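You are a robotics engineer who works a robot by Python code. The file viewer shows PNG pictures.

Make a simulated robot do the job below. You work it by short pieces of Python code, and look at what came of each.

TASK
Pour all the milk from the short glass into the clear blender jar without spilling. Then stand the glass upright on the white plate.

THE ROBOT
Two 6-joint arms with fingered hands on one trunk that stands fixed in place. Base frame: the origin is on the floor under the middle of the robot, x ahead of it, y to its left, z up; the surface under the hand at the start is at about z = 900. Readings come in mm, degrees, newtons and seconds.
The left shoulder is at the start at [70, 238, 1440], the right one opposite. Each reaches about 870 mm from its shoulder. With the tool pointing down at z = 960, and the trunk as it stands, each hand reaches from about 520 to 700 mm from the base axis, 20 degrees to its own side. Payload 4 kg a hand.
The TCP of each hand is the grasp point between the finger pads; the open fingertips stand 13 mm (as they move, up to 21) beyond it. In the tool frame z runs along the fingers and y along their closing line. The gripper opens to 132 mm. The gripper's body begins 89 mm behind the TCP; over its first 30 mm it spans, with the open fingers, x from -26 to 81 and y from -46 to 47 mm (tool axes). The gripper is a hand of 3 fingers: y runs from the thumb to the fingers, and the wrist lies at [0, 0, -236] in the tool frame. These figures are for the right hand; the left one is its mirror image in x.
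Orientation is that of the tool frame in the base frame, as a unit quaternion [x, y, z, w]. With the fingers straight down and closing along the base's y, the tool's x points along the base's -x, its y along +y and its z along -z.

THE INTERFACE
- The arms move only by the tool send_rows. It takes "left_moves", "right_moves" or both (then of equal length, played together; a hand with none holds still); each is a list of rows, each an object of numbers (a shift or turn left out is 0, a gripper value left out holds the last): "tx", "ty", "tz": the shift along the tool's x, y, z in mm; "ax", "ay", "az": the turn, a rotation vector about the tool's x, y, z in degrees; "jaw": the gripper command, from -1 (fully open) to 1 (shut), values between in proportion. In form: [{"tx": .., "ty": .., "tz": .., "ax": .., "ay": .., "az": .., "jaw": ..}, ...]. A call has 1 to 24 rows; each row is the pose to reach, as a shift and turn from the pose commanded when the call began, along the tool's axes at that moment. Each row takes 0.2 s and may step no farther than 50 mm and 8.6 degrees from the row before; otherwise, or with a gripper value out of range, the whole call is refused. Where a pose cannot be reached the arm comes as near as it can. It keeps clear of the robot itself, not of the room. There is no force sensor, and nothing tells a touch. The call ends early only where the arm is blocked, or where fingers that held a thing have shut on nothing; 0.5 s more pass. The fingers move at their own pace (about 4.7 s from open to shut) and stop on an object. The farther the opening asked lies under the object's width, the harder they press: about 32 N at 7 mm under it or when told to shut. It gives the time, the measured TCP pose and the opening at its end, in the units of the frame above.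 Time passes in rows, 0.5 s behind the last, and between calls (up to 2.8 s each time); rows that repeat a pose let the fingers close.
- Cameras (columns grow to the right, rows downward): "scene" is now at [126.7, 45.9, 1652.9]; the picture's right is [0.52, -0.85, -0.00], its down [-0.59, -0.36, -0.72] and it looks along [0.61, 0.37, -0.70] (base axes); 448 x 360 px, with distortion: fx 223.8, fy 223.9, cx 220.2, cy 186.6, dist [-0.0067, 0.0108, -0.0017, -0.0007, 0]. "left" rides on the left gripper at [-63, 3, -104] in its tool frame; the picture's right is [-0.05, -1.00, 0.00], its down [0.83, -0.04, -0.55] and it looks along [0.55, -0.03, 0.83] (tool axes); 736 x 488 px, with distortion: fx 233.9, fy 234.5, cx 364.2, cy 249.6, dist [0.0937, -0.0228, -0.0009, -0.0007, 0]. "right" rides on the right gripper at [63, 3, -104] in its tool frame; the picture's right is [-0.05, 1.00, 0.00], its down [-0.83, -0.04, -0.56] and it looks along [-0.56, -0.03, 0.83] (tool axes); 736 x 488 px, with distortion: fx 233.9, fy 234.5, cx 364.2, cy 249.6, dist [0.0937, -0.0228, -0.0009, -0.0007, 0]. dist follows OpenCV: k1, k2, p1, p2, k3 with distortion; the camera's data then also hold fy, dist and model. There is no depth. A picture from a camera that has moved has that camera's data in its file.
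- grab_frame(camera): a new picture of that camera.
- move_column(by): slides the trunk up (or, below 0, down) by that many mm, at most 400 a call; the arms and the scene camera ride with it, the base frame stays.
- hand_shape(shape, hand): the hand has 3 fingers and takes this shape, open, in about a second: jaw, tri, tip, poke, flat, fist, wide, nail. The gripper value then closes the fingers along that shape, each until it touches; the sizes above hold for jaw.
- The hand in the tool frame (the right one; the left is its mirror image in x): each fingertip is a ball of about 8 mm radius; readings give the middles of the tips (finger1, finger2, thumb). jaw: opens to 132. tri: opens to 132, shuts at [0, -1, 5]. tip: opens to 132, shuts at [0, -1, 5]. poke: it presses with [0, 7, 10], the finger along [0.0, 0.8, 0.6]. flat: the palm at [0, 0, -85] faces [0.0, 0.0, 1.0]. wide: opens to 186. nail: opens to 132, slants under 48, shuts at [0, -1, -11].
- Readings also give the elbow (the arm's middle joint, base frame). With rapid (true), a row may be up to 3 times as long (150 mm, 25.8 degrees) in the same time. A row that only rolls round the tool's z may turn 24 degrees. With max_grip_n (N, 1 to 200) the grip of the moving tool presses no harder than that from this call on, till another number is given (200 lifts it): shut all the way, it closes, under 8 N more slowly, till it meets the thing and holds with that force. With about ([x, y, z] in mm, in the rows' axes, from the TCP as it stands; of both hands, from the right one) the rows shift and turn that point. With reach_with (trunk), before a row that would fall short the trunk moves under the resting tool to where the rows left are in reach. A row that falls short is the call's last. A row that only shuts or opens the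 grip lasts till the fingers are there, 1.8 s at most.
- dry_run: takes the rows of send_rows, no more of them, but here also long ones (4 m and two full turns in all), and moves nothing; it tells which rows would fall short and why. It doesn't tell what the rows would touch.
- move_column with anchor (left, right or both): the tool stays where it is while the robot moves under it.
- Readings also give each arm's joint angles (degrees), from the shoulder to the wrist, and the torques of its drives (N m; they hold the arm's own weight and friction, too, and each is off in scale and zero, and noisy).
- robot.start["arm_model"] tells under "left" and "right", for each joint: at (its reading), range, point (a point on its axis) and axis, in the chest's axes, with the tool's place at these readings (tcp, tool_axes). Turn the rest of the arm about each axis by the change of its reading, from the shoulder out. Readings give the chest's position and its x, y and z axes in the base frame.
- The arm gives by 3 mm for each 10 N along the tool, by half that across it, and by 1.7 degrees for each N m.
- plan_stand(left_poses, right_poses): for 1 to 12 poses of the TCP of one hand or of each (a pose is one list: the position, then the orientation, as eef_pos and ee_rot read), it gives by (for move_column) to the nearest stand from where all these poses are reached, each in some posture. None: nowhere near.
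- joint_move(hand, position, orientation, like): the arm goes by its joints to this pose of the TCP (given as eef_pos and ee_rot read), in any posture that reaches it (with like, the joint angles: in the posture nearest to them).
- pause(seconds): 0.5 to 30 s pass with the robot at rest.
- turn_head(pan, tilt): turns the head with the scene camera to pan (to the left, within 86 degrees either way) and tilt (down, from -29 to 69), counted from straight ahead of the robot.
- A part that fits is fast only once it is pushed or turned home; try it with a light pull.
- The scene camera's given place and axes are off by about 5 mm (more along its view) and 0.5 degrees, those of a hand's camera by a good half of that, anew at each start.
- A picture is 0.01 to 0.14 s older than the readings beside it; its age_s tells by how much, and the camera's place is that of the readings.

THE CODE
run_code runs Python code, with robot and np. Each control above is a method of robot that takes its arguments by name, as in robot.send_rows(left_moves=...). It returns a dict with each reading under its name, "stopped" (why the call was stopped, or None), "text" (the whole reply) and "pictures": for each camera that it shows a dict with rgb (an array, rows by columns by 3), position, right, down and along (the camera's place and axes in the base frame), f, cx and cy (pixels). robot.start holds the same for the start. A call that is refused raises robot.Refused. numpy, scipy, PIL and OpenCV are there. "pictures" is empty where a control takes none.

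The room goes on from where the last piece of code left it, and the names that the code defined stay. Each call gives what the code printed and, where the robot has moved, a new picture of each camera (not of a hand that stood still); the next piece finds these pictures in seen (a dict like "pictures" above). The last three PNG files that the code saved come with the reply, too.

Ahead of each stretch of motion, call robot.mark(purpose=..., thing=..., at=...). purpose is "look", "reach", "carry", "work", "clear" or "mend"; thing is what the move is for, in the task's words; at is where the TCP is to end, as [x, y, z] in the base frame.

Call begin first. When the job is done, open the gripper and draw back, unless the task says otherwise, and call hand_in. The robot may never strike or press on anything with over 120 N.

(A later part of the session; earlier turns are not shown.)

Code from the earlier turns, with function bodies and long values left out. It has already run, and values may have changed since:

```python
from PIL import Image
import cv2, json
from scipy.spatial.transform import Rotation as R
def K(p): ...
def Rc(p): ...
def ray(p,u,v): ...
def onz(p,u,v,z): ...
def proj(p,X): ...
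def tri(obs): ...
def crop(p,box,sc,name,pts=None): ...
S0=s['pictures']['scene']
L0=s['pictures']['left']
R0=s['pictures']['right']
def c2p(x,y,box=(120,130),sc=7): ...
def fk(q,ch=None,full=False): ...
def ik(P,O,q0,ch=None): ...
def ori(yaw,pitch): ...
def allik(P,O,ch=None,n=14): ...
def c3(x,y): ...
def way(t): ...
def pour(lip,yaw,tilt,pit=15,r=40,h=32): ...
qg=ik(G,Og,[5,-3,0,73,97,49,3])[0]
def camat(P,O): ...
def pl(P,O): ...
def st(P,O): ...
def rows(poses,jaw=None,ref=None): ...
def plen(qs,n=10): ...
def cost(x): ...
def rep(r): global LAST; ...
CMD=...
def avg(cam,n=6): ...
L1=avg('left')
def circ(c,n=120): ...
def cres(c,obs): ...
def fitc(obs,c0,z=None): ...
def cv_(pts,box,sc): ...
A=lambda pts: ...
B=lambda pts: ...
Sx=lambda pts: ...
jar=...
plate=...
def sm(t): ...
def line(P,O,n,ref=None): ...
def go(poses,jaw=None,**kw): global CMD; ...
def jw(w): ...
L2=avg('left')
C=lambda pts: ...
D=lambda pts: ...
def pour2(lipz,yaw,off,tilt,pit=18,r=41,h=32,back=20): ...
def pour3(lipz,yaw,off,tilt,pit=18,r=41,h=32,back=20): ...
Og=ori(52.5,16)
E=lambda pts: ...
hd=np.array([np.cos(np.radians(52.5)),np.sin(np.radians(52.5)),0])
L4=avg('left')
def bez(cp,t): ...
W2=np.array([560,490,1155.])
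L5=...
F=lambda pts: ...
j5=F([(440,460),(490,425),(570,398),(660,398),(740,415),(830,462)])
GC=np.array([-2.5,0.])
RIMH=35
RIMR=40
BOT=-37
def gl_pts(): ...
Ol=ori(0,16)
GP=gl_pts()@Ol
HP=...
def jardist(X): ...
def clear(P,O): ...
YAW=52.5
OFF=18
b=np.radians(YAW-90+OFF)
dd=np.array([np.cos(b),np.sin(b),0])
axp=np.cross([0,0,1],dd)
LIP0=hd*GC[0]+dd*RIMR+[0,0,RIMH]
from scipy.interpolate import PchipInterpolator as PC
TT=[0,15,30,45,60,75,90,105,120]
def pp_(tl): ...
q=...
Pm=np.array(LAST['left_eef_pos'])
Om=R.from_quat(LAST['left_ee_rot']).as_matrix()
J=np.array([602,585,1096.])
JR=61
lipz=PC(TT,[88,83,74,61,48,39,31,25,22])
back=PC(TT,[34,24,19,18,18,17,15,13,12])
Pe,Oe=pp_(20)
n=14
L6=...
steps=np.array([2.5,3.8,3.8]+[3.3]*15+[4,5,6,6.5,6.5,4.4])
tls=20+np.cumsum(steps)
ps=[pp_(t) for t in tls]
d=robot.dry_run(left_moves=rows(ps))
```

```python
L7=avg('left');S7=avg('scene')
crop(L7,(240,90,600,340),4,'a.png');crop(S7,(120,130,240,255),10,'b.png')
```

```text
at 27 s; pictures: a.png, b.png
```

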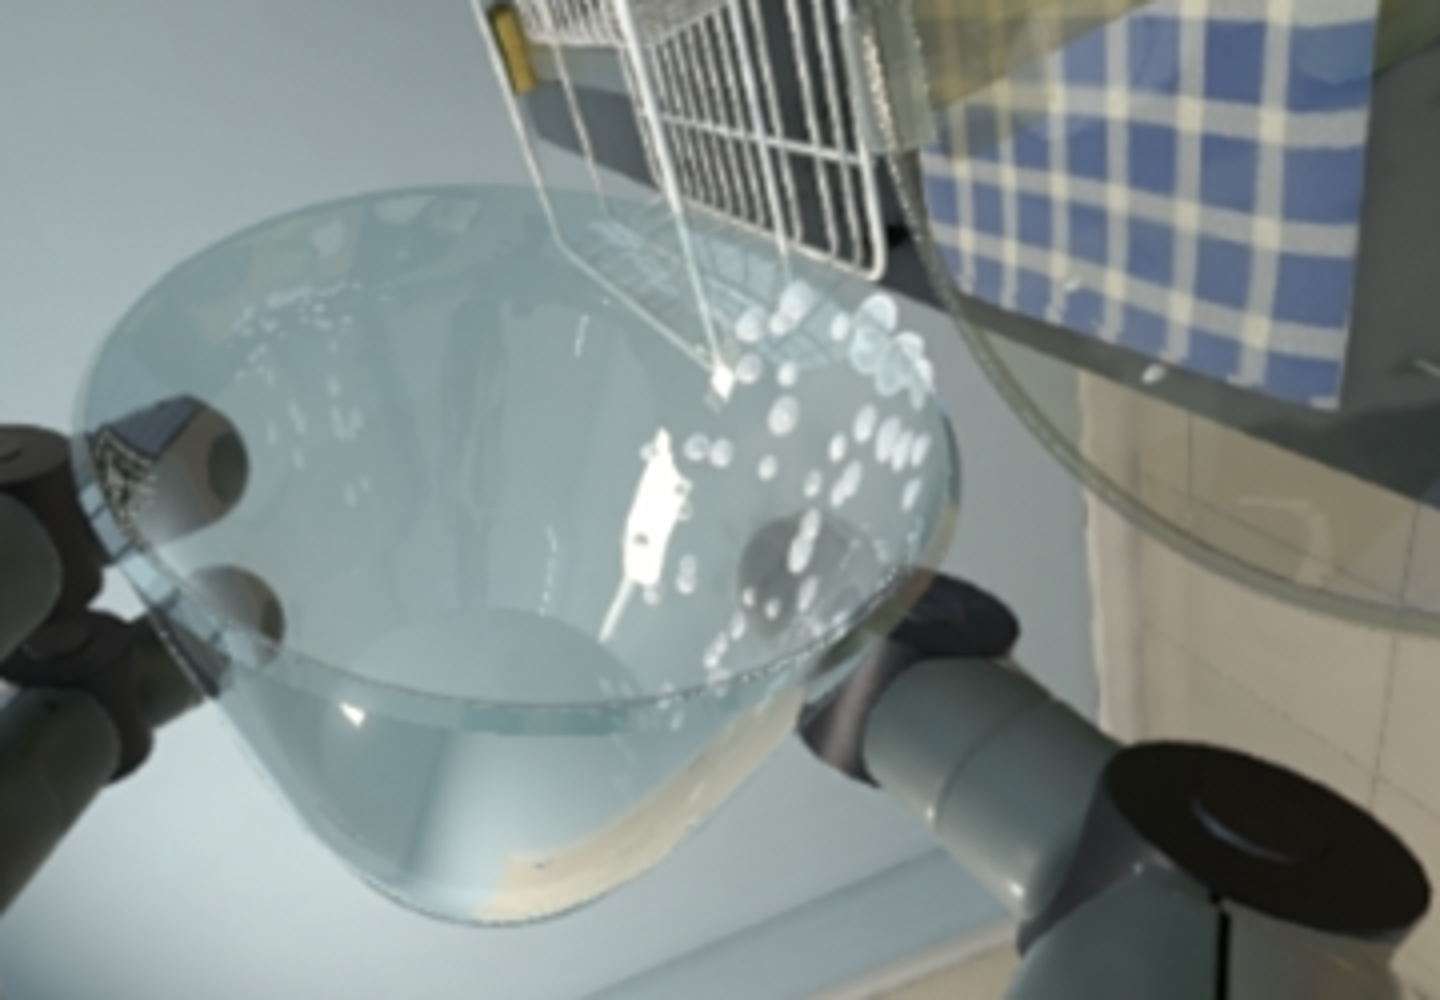

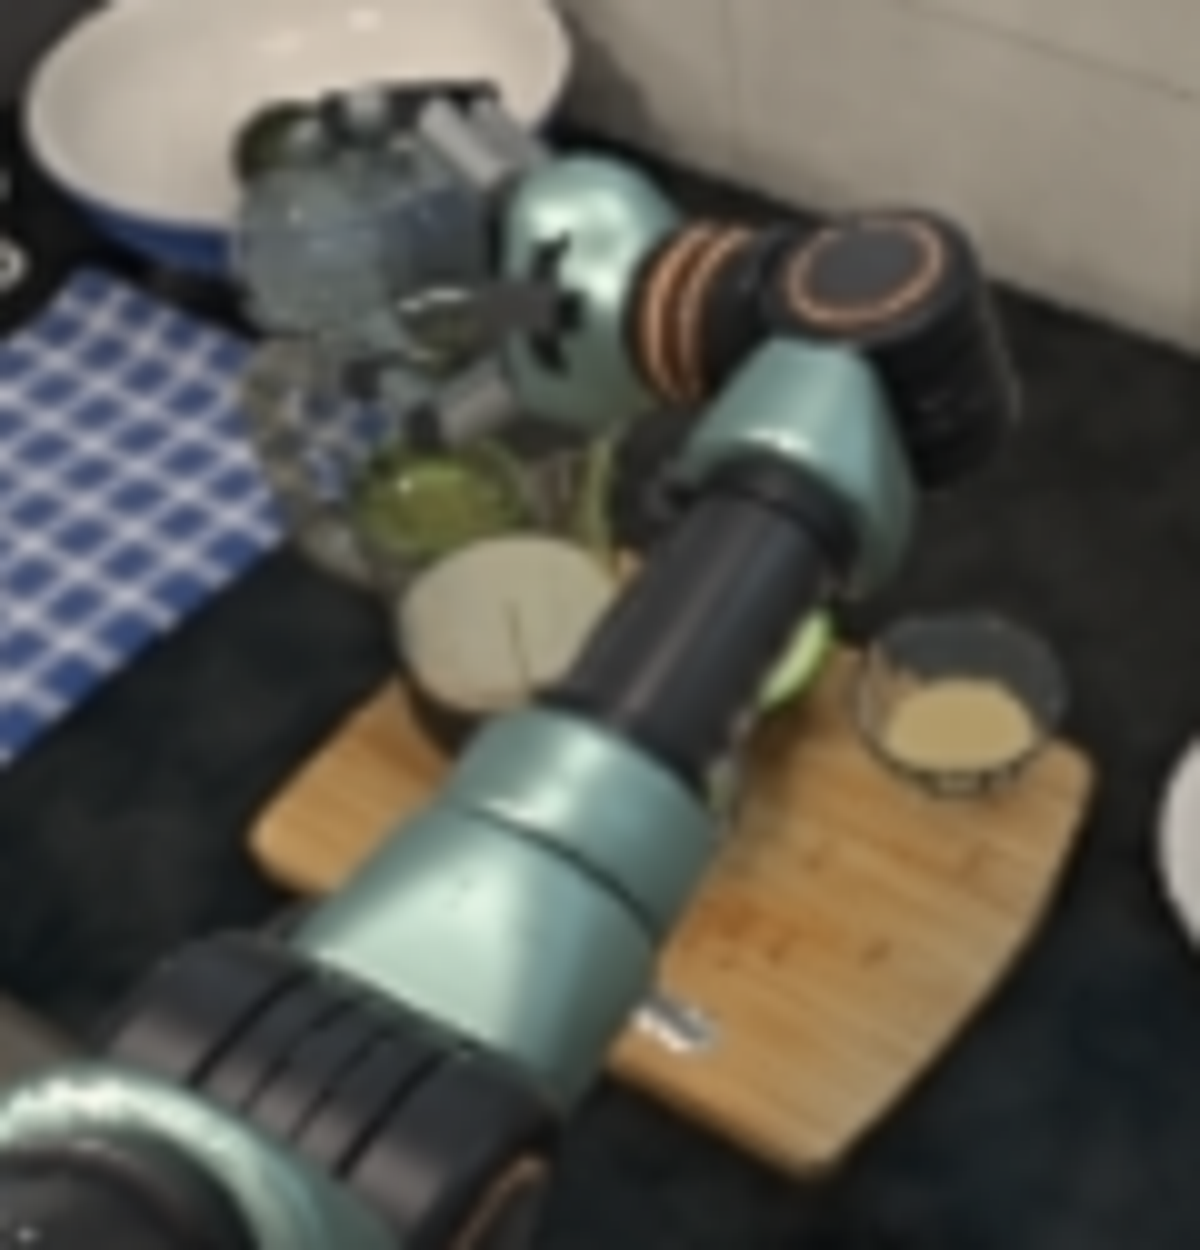

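```python
PL=np.array([721.5,210.5]);YP=7
W3=np.array([PL[0]+1,PL[1],985.])
tst=np.array([3,6.5,8.2,8.4,8.4,8.4,8.4,8.4,8.2,8,7.7,7.2,6.5,5.5,4.4,3,1.8]+[0]*7);print(tst.sum())
tl_=112-np.cumsum(tst)*112/tst.sum()
ps=[];q=np.array(LAST['left_joint angles']);pr=CMD
P6=pp_(tl_[4])[0]
for i in range(24):
    tl=max(tl_[i],0)
    if i<=4: P=pp_(tl)[0]+[0,0,i+1]
    else:
        u=sm((i-4)/19);P=bez([P6+[0,0,5],[530,470,1185],[690,260,1060],W3],u)
    yw=(YP-YAW)*sm(np.clip((i-9)/14,0,1))
    O=R.from_rotvec([0,0,np.radians(yw)]).as_matrix()@R.from_rotvec(axp*np.radians(tl)).as_matrix()@Og
    q,e=ik(P,O,q)
    print(i,round(tl),P,q,round(e,1),np.array(clear(P,O)),round(np.linalg.norm(P-pr[0])),round(np.degrees(R.from_matrix(O@pr[1].T).magnitude()),1))
    ps.append((P,O));pr=(P,O)
d=robot.dry_run(left_moves=rows(ps));print(d['text'])
```

```text
112.0
0 109 [ 571.7  598.3 1169.5] [  33.6   15.4    0.    63.9  114.6   86.8 -122.8] 0.0 [43.6 13.1] 3 3.0
1 102 [ 566.1  600.2 1169.6] [  31.5   16.7    0.    68.7  118.6   87.2 -119.4] 0.0 [42.2 13.4] 6 6.5
2 94 [ 559.1  602.7 1169.8] [  28.8   18.6    0.    74.5  123.9   87.7 -114.6] 0.0 [40.8 14.6] 7 8.2
3 86 [ 552.6  605.  1169.6] [  25.9   20.9    0.    79.9  129.3   88.1 -109. ] 0.0 [39.5 15.7] 7 8.4
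4 78 [ 546.8  607.1 1169.3] [  23.1   23.3    0.    84.7  134.8   88.2 -102.6] 0.0 [38.6 17.1] 6 8.4
5 69 [ 546.4  603.8 1169.7] [ 21.   24.9   0.   88.5 139.1  87.9 -95.7] 0.0 [37.1 20.7] 3 8.4
6 61 [ 545.7  594.2 1170.4] [ 18.7  25.8   0.   92.7 142.3  87.7 -88.7] 0.0 [33.8 24.3] 10 8.4
7 52 [ 545.7  578.6 1170.6] [ 16.3  25.7   0.   96.9 144.   87.2 -81.5] 0.0 [29.6 27.8] 16 8.4
8 44 [ 547.5  557.6 1169.5] [ 14.3  24.    0.  100.6 143.8  86.  -74.7] 0.0 [26.9 34. ] 21 8.2
9 36 [ 552.2  531.4 1165.9] [ 12.7  20.4   0.  103.1 141.5  83.8 -68.3] 0.0 [24.5 38.9] 27 8.0
10 28 [ 560.5  500.8 1159.4] [ 11.3  15.4   0.  104.5 137.8  79.8 -62.3] 0.0 [25.5 53. ] 32 7.7
11 21 [ 572.5  466.9 1149.5] [  9.8   9.7   0.  104.8 133.7  73.9 -56.7] 0.0 [37.  63.8] 37 7.4
12 15 [ 588.1  430.8 1136.2] [  8.5   4.1   0.  103.5 129.6  66.5 -51.2] 0.0 [63.4 72.2] 41 7.1
13 9 [ 606.4  394.1 1120.1] [  7.7  -0.9   0.  100.6 125.9  58.4 -45.9] 0.0 [98.  94.5] 44 6.6
14 5 [ 626.2  358.2 1101.8] [  7.6  -4.6   0.   96.4 122.5  50.5 -40.6] 0.0 [133.  124.2] 45 6.1
15 2 [ 646.3  324.7 1082.4] [  8.2  -7.1   0.   91.1 119.5  43.2 -36.1] 0.0 [165.6 151.5] 44 5.5
16 0 [ 665.3  294.8 1062.7] [  9.4  -8.4   0.   85.4 117.   36.6 -32.3] 0.0 [195.8 179.1] 41 5.2
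17 0 [ 682.1  269.4 1044. ] [ 11.2  -8.9   0.   79.6 115.2  31.2 -30.4] 0.0 [224.1 203.3] 36 4.8
18 0 [ 696.1  248.9 1027. ] [ 12.9  -8.8   0.   74.2 113.7  26.  -28.5] 0.0 [247.4 220.7] 30 4.6
19 0 [ 706.8  233.4 1012.4] [ 14.5  -8.3   0.   69.5 112.3  21.2 -26.7] 0.0 [264.9 234. ] 24 4.2
20 0 [ 714.4  222.5 1000.7] [ 15.8  -7.6   0.   65.6 110.9  17.  -24.9] 0.0 [277.4 243.2] 18 3.6
21 0 [719.1 215.5 992.1] [ 16.8  -6.9   0.   62.7 109.6  13.6 -23.4] 0.0 [285.3 248.8] 12 2.9
22 0 [721.7 211.7 986.8] [ 17.5  -6.4   0.   61.  108.6  11.4 -22.2] 0.0 [289.6 251.7] 7 1.9
23 0 [722.5 210.5 985. ] [ 17.7  -6.2   0.   60.4 108.2  10.7 -21.8] 0.0 [290.9 252.5] 2 0.7
every row is in reach
left fingertips at the last pose, as now bent (base frame): [[726.0, 249.0, 995.0], [720.0, 246.0, 972.0], [731.0, 170.0, 984.0]]
at 27 s; pictures: scene
```

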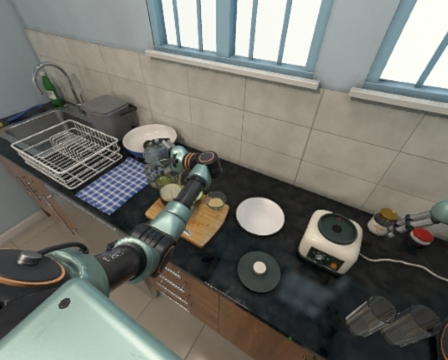

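```python
ps2=[];pr=CMD;mx=0
for i,(P,_) in enumerate(ps):
    yw=(YP-YAW)*sm(np.clip((i-8)/14,0,1))
    O=R.from_rotvec([0,0,np.radians(yw)]).as_matrix()@R.from_rotvec(axp*np.radians(max(tl_[i],0))).as_matrix()@Og
    mx=max(mx,np.degrees(R.from_matrix(O@pr[1].T).magnitude()));ps2.append((P,O));pr=(P,O)
print(mx,np.array([clear(*p) for p in ps2]).min(0))
d=robot.dry_run(left_moves=rows(ps2));print(d['text'])
if 'every row' in d['text'] and mx<8.6:
    robot.mark(purpose='carry',thing='short glass to the white plate',at=[722,210,942])
    go(ps2)
    L8=avg('left');S8=avg('scene')
    crop(L8,(120,60,620,400),3,'a.png',proj(L8,circ([*PL,921,101],60)));crop(S8,(130,145,300,265),8,'b.png')
```

```text
8.400000000000016 [24.5 13.1]
every row is in reach
left fingertips at the last pose, as now bent (base frame): [[726.0, 249.0, 995.0], [720.0, 246.0, 972.0], [731.0, 170.0, 984.0]]
stopped None
clock 33.2
left_eef_pos [721.0, 210.3, 984.4]
left_ee_rot [-0.049, 0.799, 0.037, 0.599]
left_gripper_width 60.4
left_fingertips [[-11.6, 38.2, 5.6], [11.8, 35.8, 4.8], [0.2, -40.8, 4.3]]
left_joint angles [16.5, -6.5, 0.0, 62.4, 112.4, 11.2, -26.3]
left_joint torques [12.15, -0.46, -0.34, 7.29, -0.31, -0.41, -0.1]
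chest position [4.9, -0.7, 1439.8]
err [-1.5 -0.2 -0.6] [-0.   0.3  0. ]
at 33 s; pictures: scene, left, a.png, b.png
```

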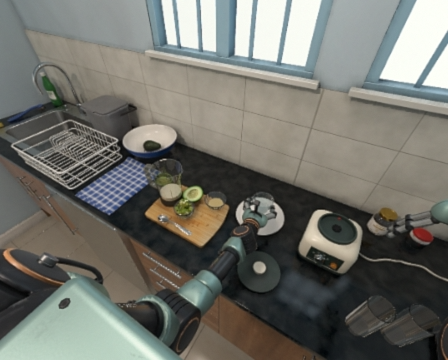

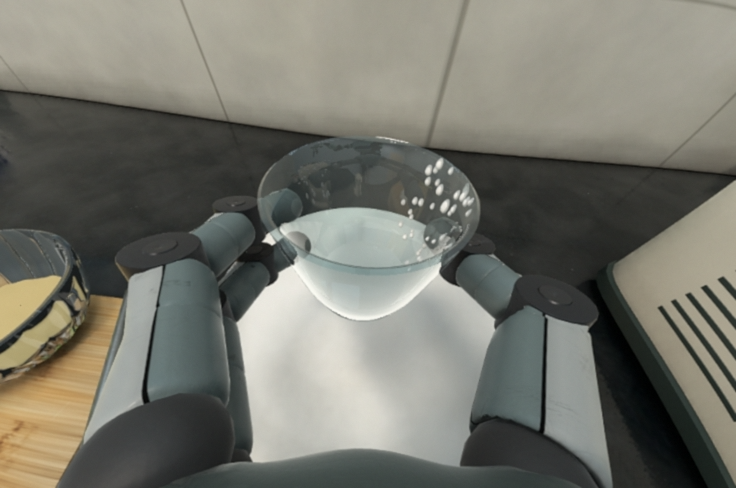

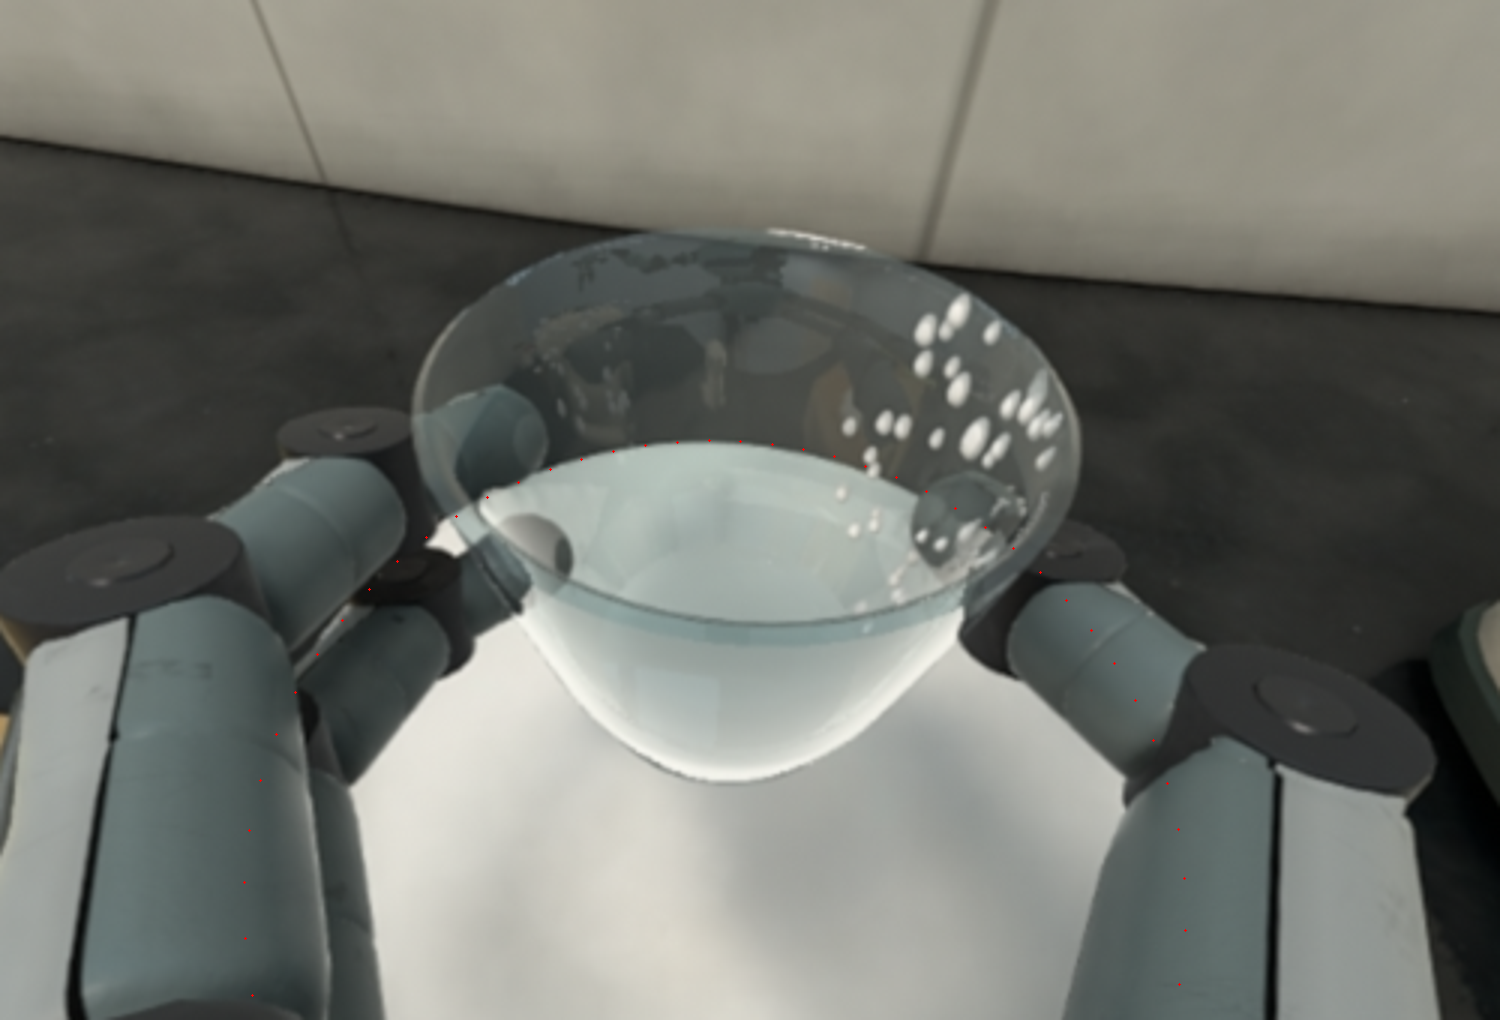

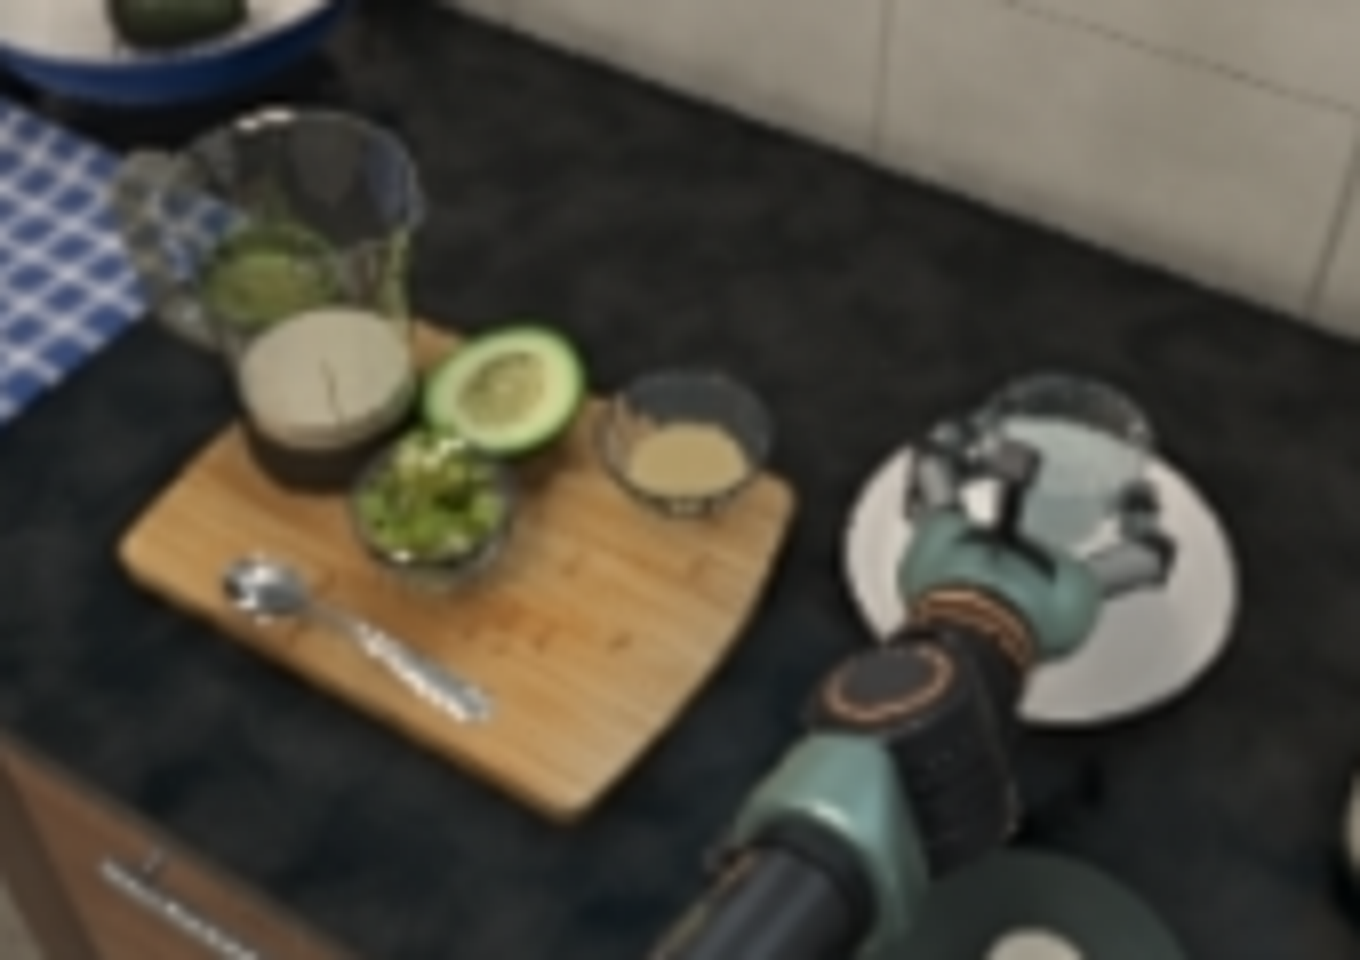

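```python
def warp(p,box,z,st_=.7):
    xs=np.arange(box[0],box[1],st_);ys=np.arange(box[2],box[3],st_);X,Y=np.meshgrid(xs,ys)
    uv=proj(p,np.c_[X.ravel(),Y.ravel(),np.full(X.size,z)]).reshape(*X.shape,2).astype(np.float32)
    g=cv2.remap(p['rgb'][...,1].astype(np.float32),uv[...,0],uv[...,1],cv2.INTER_LINEAR)
    g=cv2.GaussianBlur(g,(0,0),1.5)-cv2.GaussianBlur(g,(0,0),7);return (g-g.mean())/(g.std()+1e-6)
zs=np.arange(904,928,1.)
for nm,a,b_,box in(('1-2',L1,L2,(505,545,350,425)),('2-5',L2,L5,(515,545,420,445)),('1-5',L1,L5,(512,540,420,455)),('1-4',L1,L4,(512,545,350,385)),('2-4',L2,L4,(512,545,350,385)),('0-2',L0,L2,(505,540,350,425))):
    sc=np.array([(warp(a,box,z)*warp(b_,box,z)).mean() for z in zs]);print(nm,zs[sc.argmax()],round(sc.max(),2))
print('corner',tri([(L2,128,176),(L4,95,153),(L5,246.5,325),(L6,373.5,367)]))
print('wall foot',tri([(L1,611,232),(L8,427,146.5),(R0,411,305)]),tri([(L1,451.5,176),(L2,488,129),(L8,229,121.5),(L5,549,247)]))
p8=(L8,cv_([(550,470),(640,445),(740,441),(835,458),(900,482)],(120,60),3))
p2=(L2,[(510,228),(525,206),(567,197),(640,205),(730,238),(730,403),(660,375),(615,347)])
p4=(L4,[(598,290),(612,256),(670,236),(730,242),(620,365),(680,440)])
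print(fitc(plate+[p8,p2,p4],[721,210,921,101]),fitc([plate[0],p8,p2,p4],[721,210,921,101]))
```

```text
1-2 912.0 0.86
2-5 919.0 0.56
1-5 925.0 0.61
1-4 925.0 0.62
2-4 920.0 0.65
0-2 904.0 0.27
corner (array([472.5, 623.3, 916.6]), [array([-0.5,  1.7]), array([ 3.5, -1.7]), array([ 0.3, -2.1]), array([-0.4,  3.1])])
wall foot (array([1392.5,   14.9,  653.2]), [array([-2.6, 14. ]), array([19.4, 20.5]), array([26.1, 24.5])]) (array([988.4, 449.7, 906.4]), [array([-0.2,  1.3]), array([ 1.1, -1.4]), array([ 0.1, -0.2]), array([-0.9, -0.6])])
(array([721.4, 210.1, 921.4, 100.9]), 1.67) (array([720.8, 210.7, 922.3, 100.7]), 1.75)
at 33 s; pictures: none, as the robot has not moved
```

```python
Op=CMD[1].copy()
robot.mark(purpose='carry',thing='short glass to the white plate',at=[724,211,941])
ps=line([724,211,942.],Op,9)
d=robot.dry_run(left_moves=rows(ps));print(d['text'])
if 'every row' in d['text']:
    go(ps)
    L9=avg('left');crop(L9,(120,60,620,400),3,'a.png')
```

```text
every row is in reach
left fingertips at the last pose, as now bent (base frame): [[727.0, 250.0, 952.0], [721.0, 247.0, 929.0], [733.0, 171.0, 941.0]]
stopped None
clock 35.2
left_eef_pos [723.6, 211.6, 942.6]
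left_ee_rot [-0.05, 0.799, 0.039, 0.598]
left_gripper_width 60.4
left_fingertips [[-11.6, 38.2, 5.6], [11.8, 35.8, 4.8], [0.2, -40.8, 4.3]]
left_joint angles [21.1, -5.6, 0.0, 47.5, 60.8, 11.8, 27.1]
left_joint torques [13.59, -0.69, -0.53, 6.4, -0.23, 0.64, -0.15]
chest position [5.0, -0.5, 1439.8]
err [-0.4  0.6  0.6] [0.1 0.4 0.3]
at 35 s; pictures: scene, left, a.png
```

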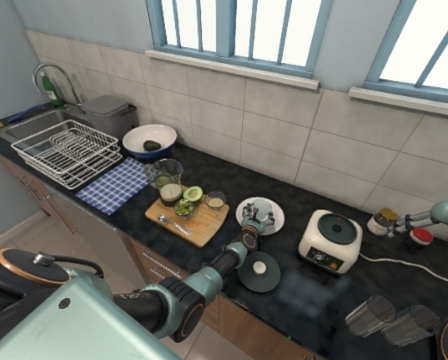

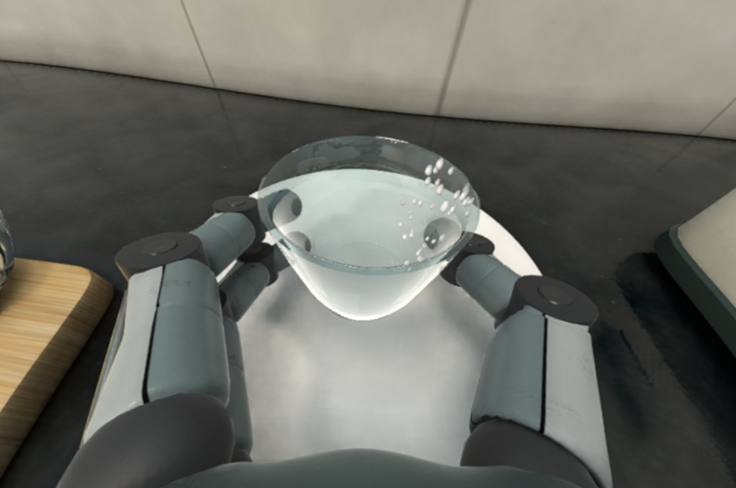

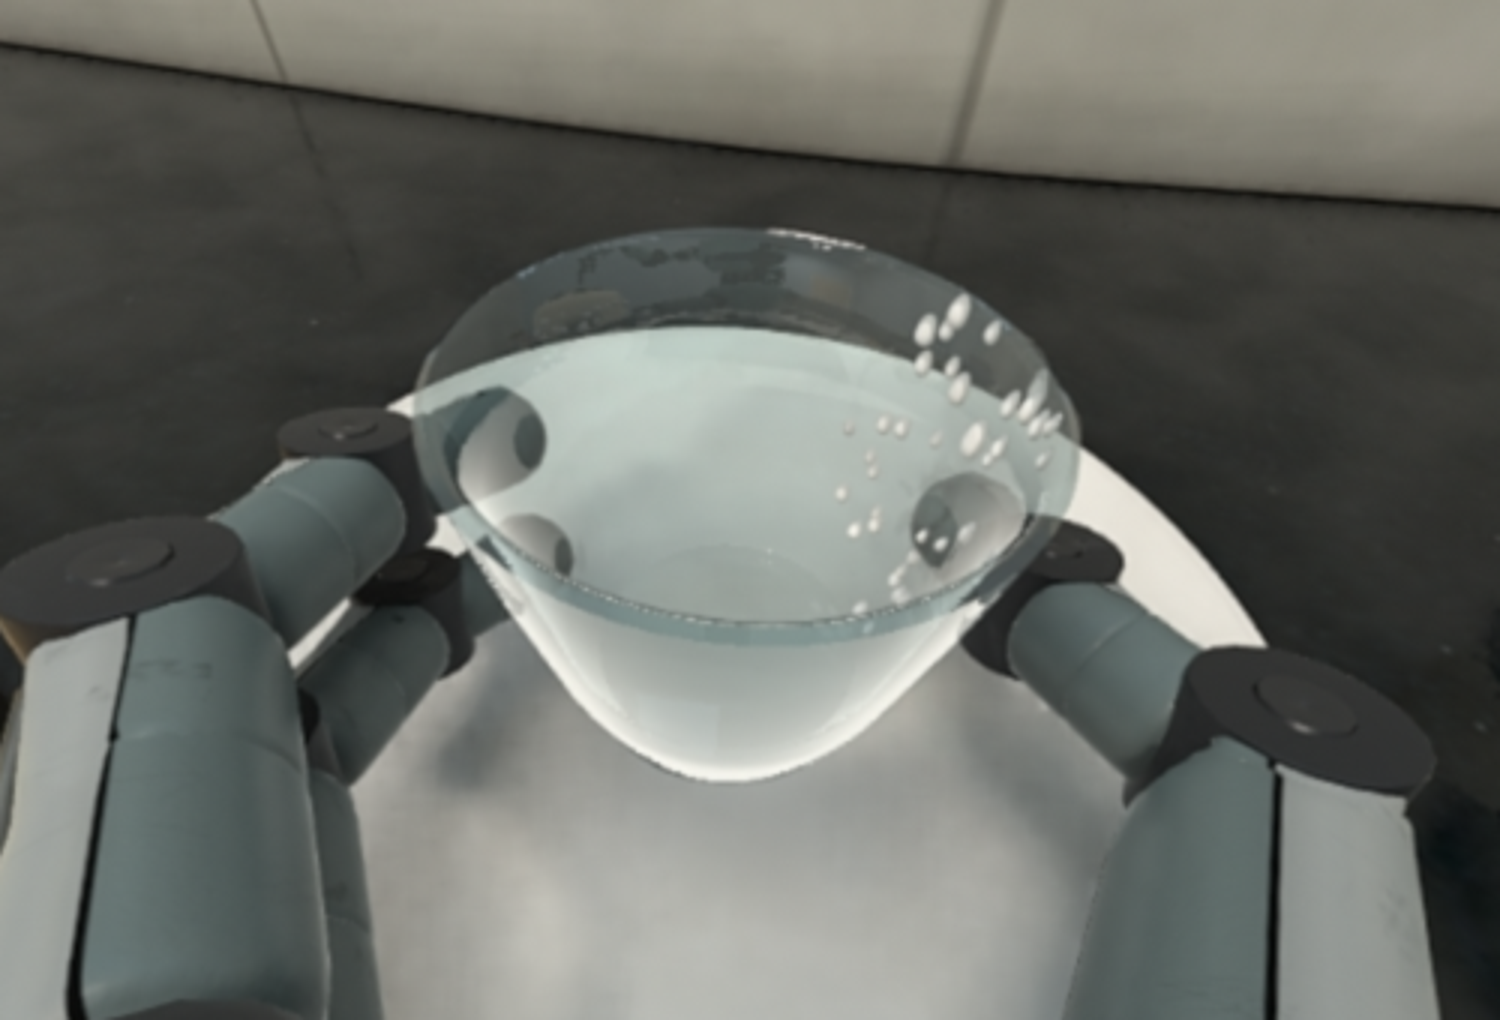

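```python
go(line([724,211,938.5],Op,2))
L10=avg('left');crop(L10,(120,60,620,400),3,'a.png')
```

```text
stopped None
clock 35.9
left_eef_pos [724.5, 210.2, 941.1]
left_ee_rot [-0.049, 0.798, 0.038, 0.6]
left_gripper_width 60.4
left_fingertips [[-11.6, 38.2, 5.6], [11.8, 35.8, 4.8], [0.2, -40.8, 4.3]]
left_joint angles [22.0, -5.6, 0.0, 45.6, 56.1, 12.5, 32.0]
left_joint torques [11.29, -1.46, -0.67, 4.16, -0.33, 0.35, -0.12]
chest position [4.4, -0.9, 1439.1]
err [ 0.5 -0.8  2.6] [0.1 0.1 0.1]
at 36 s; pictures: scene, a.png
```

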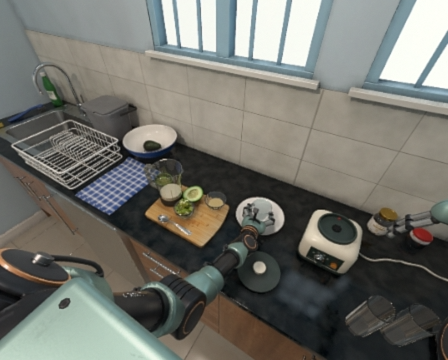

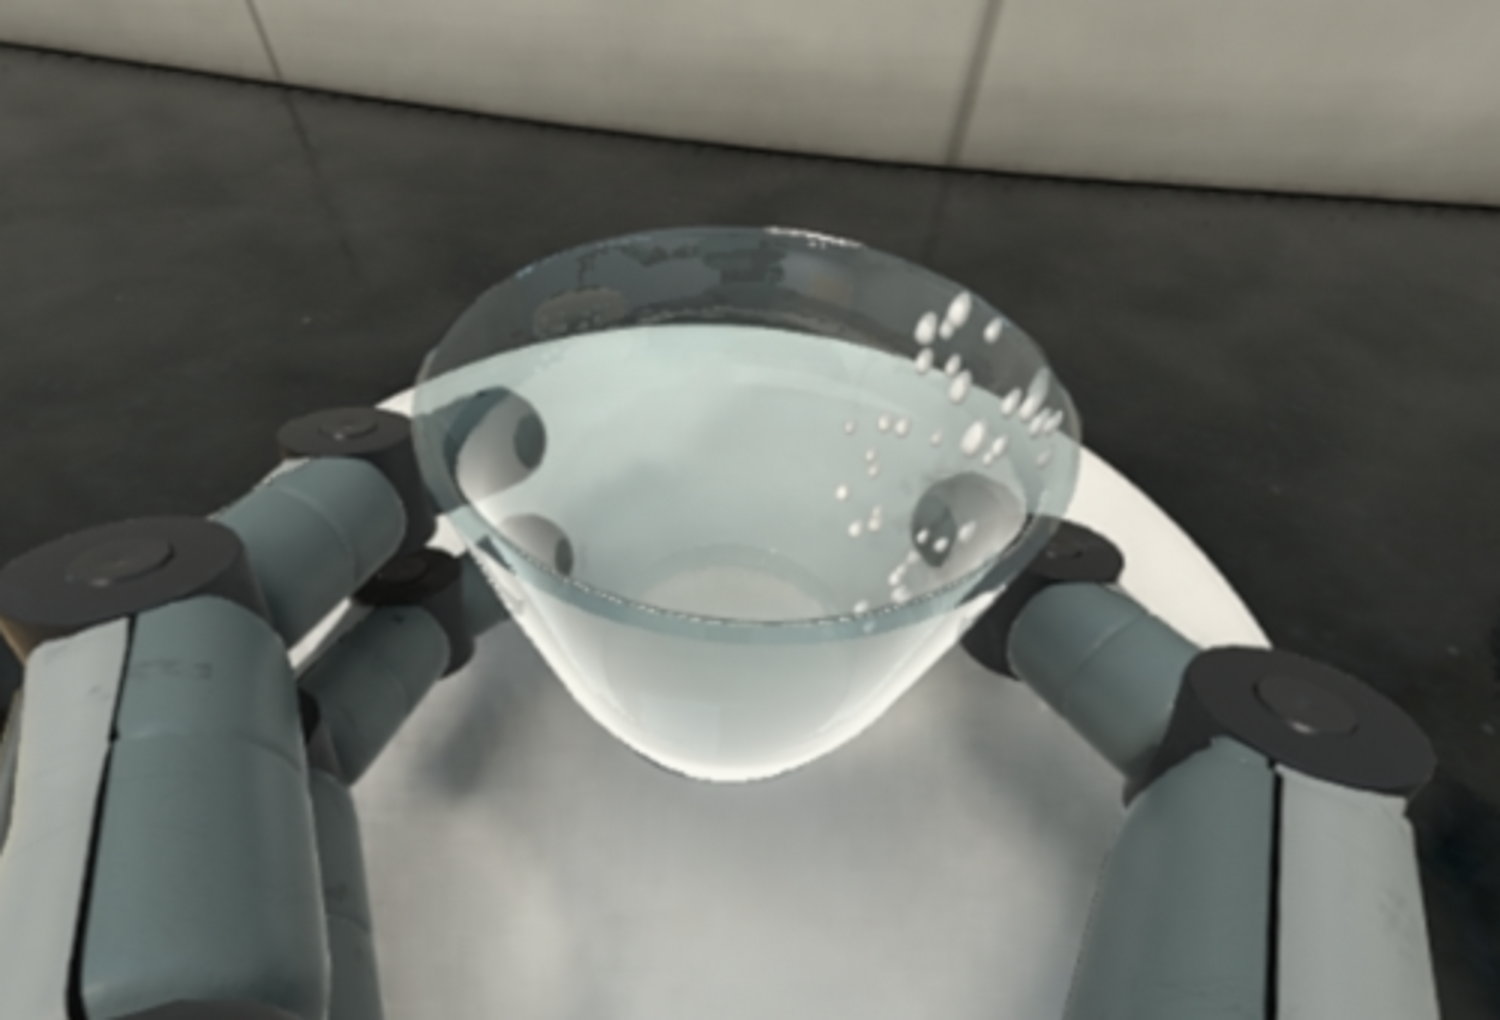

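```python
Pp=CMD[0].copy();We=np.array([630,215,1040.])
hp=np.array([np.cos(np.radians(YP)),np.sin(np.radians(YP)),0])
n=10;back_ps=[(bez([Pp,Pp-40*hp+[0,0,22],Pp-80*hp+[0,0,55],We],sm(t)),ori(YP+5*sm(t)**2,16-4*sm(t)**2)) for t in np.arange(1,n+1)/n]
q=np.array(LAST['left_joint angles'])
for p in back_ps: q,e=ik(*p,q);print(p[0],q,round(e,1))
d=robot.dry_run(left_moves=rows(back_ps));print(d['text'])
if 'every row' in d['text']:
    robot.mark(purpose='clear',thing='short glass on the white plate',at=[float(x) for x in We])
    r=go([(Pp,Op)],jaw=jw(108))
    if r['left_gripper_width']>98:
        go(back_ps,jaw=[jw(108)]*3+[-1]*7)
        L11=avg('left');S11=avg('scene');crop(L11,(180,100,560,400),4,'a.png')
        a=np.vstack([S0['rgb'][140:300,120:370],S11['rgb'][140:300,120:370]]);Image.fromarray(a).resize((1000,1280),Image.BICUBIC).save('b.png')
```

```text
[720.7 210.6 940.4] [21.8 -5.5  0.  45.7 55.1 12.3 33. ] 0.0
[711.6 209.5 945.7] [18.7 -5.8  0.  51.2 65.1 11.1 22.4] 0.0
[698.5 208.  954.3] [14.8 -6.4  0.  58.2 79.7 10.4  6.8] 0.0
[683.2 206.7 965.9] [10.7 -7.2  0.  65.6 94.9 10.5 -9.6] 0.0
[667.6 206.  980.1] [  6.8  -8.2   0.   72.6 106.7  11.5 -22.6] 0.0
[653.7 206.6 995.8] [  3.5  -9.3   0.   78.9 114.1  12.7 -31.4] 0.0
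[ 642.7  208.5 1011.7] [  0.9 -10.3   0.   84.  118.4  13.9 -36.9] 0.0
[ 635.3  211.3 1025.9] [ -0.8 -11.1   0.   87.8 120.7  15.  -40.2] 0.0
[ 631.3  213.9 1036.1] [ -1.7 -11.5   0.   90.2 121.8  15.8 -41.9] 0.0
[ 630.  215. 1040.] [ -2.  -11.7   0.   91.  122.1  16.1 -42.4] 0.0
left hand would fall short: row 7, 8, 9, 10 (row 7: the arm would meet the robot's body; short by 5.0 mm and 0.0 degrees; the last pose is in reach with the trunk moved by -550.0 mm; with reach_with the robot looks for a place from which the rows are in reach)
left fingertips at the last pose, as now bent (base frame): [[629.0, 254.0, 1051.0], [625.0, 251.0, 1027.0], [642.0, 176.0, 1039.0]]
at 36 s; pictures: scene
```

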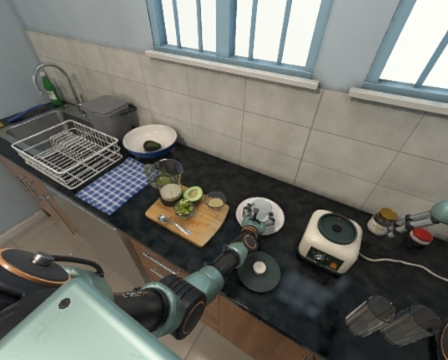

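```python
We=np.array([630,245,1055.])
back_ps=[(bez([Pp,Pp-40*hp+[0,0,25],Pp-82*hp+[0,6,62],We],sm(t)),ori(YP+5*sm(t)**3,16-6*sm(t)**2)) for t in np.arange(1,n+1)/n]
q=np.array(LAST['left_joint angles']);gp=Pp+[0,0,3]+GP@Op.T
fp=np.array([[x,y,z] for x in(-12,12) for y,z in((62,5),(68,-17),(65,-50))]+[[0,-62,4],[0,-68,-17],[0,-65,-50]])
for p in back_ps:
    q,e=ik(*p,q);print(p[0],q,round(e,1),round(np.linalg.norm((p[0]+fp@p[1].T)[:,None]-gp[None],axis=2).min()-9))
d=robot.dry_run(left_moves=rows(back_ps));print(d['text'])
if 'every row' in d['text']:
    robot.mark(purpose='clear',thing='short glass on the white plate',at=[float(x) for x in We])
    r=go([(Pp,Op)],jaw=jw(110))
    if r['left_gripper_width']>98:
        go(back_ps,jaw=[jw(110)]*2+[-1]*8)
        L11=avg('left');S11=avg('scene');crop(L11,(230,130,610,430),4,'a.png')
        a=np.vstack([S0['rgb'][140:300,120:370],S11['rgb'][140:300,120:370]]);Image.fromarray(a).resize((1000,1280),Image.BICUBIC).save('b.png')
```

```text
[720.7 210.6 940.6] [21.7 -5.5  0.  45.8 55.4 12.3 32.8] 0.0 16
[711.6 209.7 946.7] [18.6 -5.8  0.  51.5 66.  11.  21.5] 0.0 15
[698.3 209.  956.4] [14.6 -6.3  0.  58.9 81.7 10.   4.9] 0.0 16
[682.7 209.4 969.6] [ 10.3  -6.8   0.   66.8  98.5  10.  -13. ] 0.0 19
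[666.8 211.9 985.7] [  6.2  -7.3   0.   74.2 112.   10.7 -27.3] 0.0 24
[ 652.8  217.3 1003.7] [  2.8  -7.6   0.   80.9 120.6  11.9 -36.6] 0.0 36
[ 641.9  225.3 1022.1] [  0.2  -7.6   0.   86.3 125.1  13.2 -41.4] 0.0 50
[ 634.8  234.3 1038.6] [ -1.4  -7.4   0.   90.3 126.9  14.6 -43.2] 0.0 64
[ 631.1  241.9 1050.5] [ -2.2  -7.1   0.   92.7 127.4  15.6 -43.5] 0.0 74
[ 630.  245. 1055.] [ -2.4  -7.    0.   93.6 127.4  16.  -43.5] 0.0 78
every row is in reach
left fingertips at the last pose, as now bent (base frame): [[629.0, 284.0, 1066.0], [625.0, 281.0, 1042.0], [642.0, 206.0, 1054.0]]
stopped None
clock 37.5
left_eef_pos [724.5, 210.5, 939.4]
left_ee_rot [-0.048, 0.799, 0.038, 0.599]
left_gripper_width 108.8
left_fingertips [[-12.3, 62.8, 6.0], [12.7, 63.6, 4.5], [-0.4, -63.1, 3.8]]
left_joint angles [22.0, -5.6, 0.0, 45.4, 55.9, 12.5, 32.1]
left_joint torques [12.51, -0.43, -0.21, 5.53, -0.34, 0.58, -0.05]
chest position [6.0, -0.1, 1439.1]
err [ 0.5 -0.5  0.9] [0.1 0.3 0. ]
stopped None
clock 40.5
left_eef_pos [628.2, 244.5, 1053.0]
left_ee_rot [-0.08, 0.762, 0.068, 0.639]
left_gripper_width 131.7
left_fingertips [[-11.8, 74.1, 5.9], [11.5, 73.9, 4.5], [0.2, -74.6, 3.9]]
left_joint angles [-3.3, -7.4, 0.0, 94.4, 126.4, 15.9, -43.0]
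left_joint torques [7.67, -1.17, -0.46, 6.32, -0.42, -0.52, -0.06]
chest position [3.9, -0.6, 1439.8]
err [-1.8 -0.5 -2. ] [0.1 0.  0.1]
at 41 s; pictures: scene, left, a.png, b.png
```

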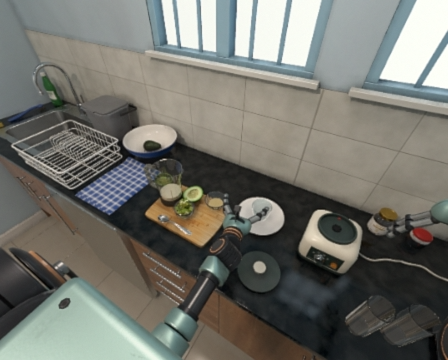

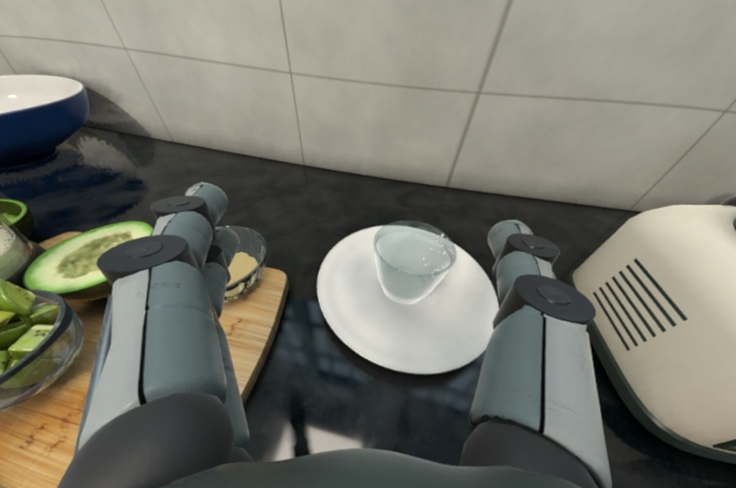

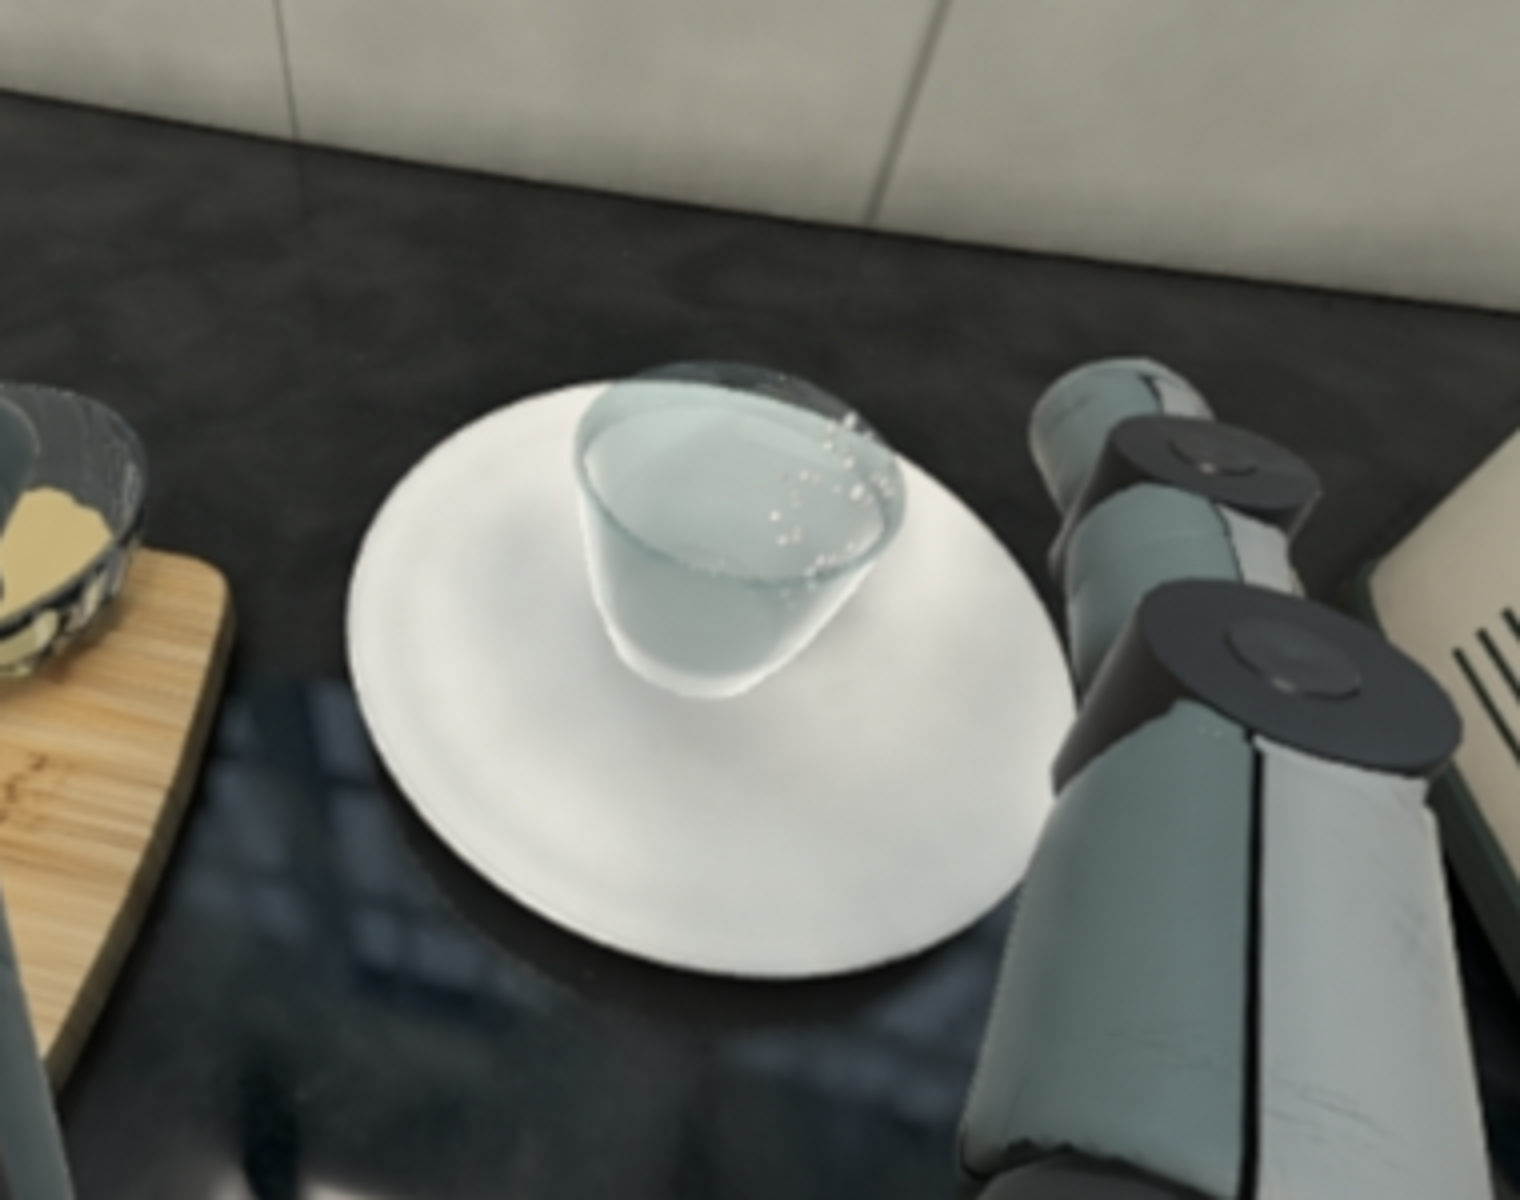

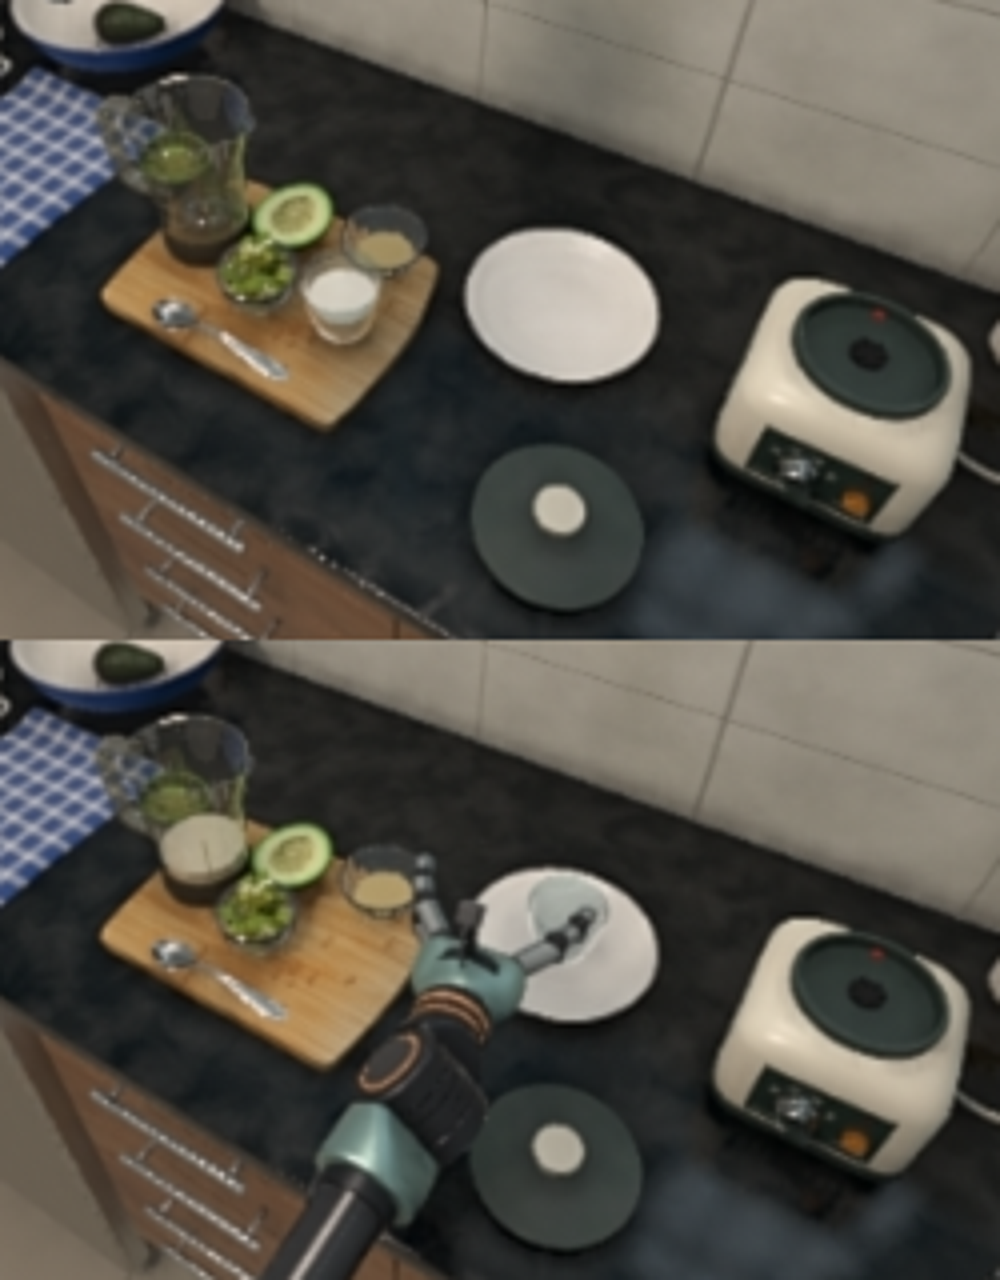

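Request:
hand_in()

```text
Handed in.
```

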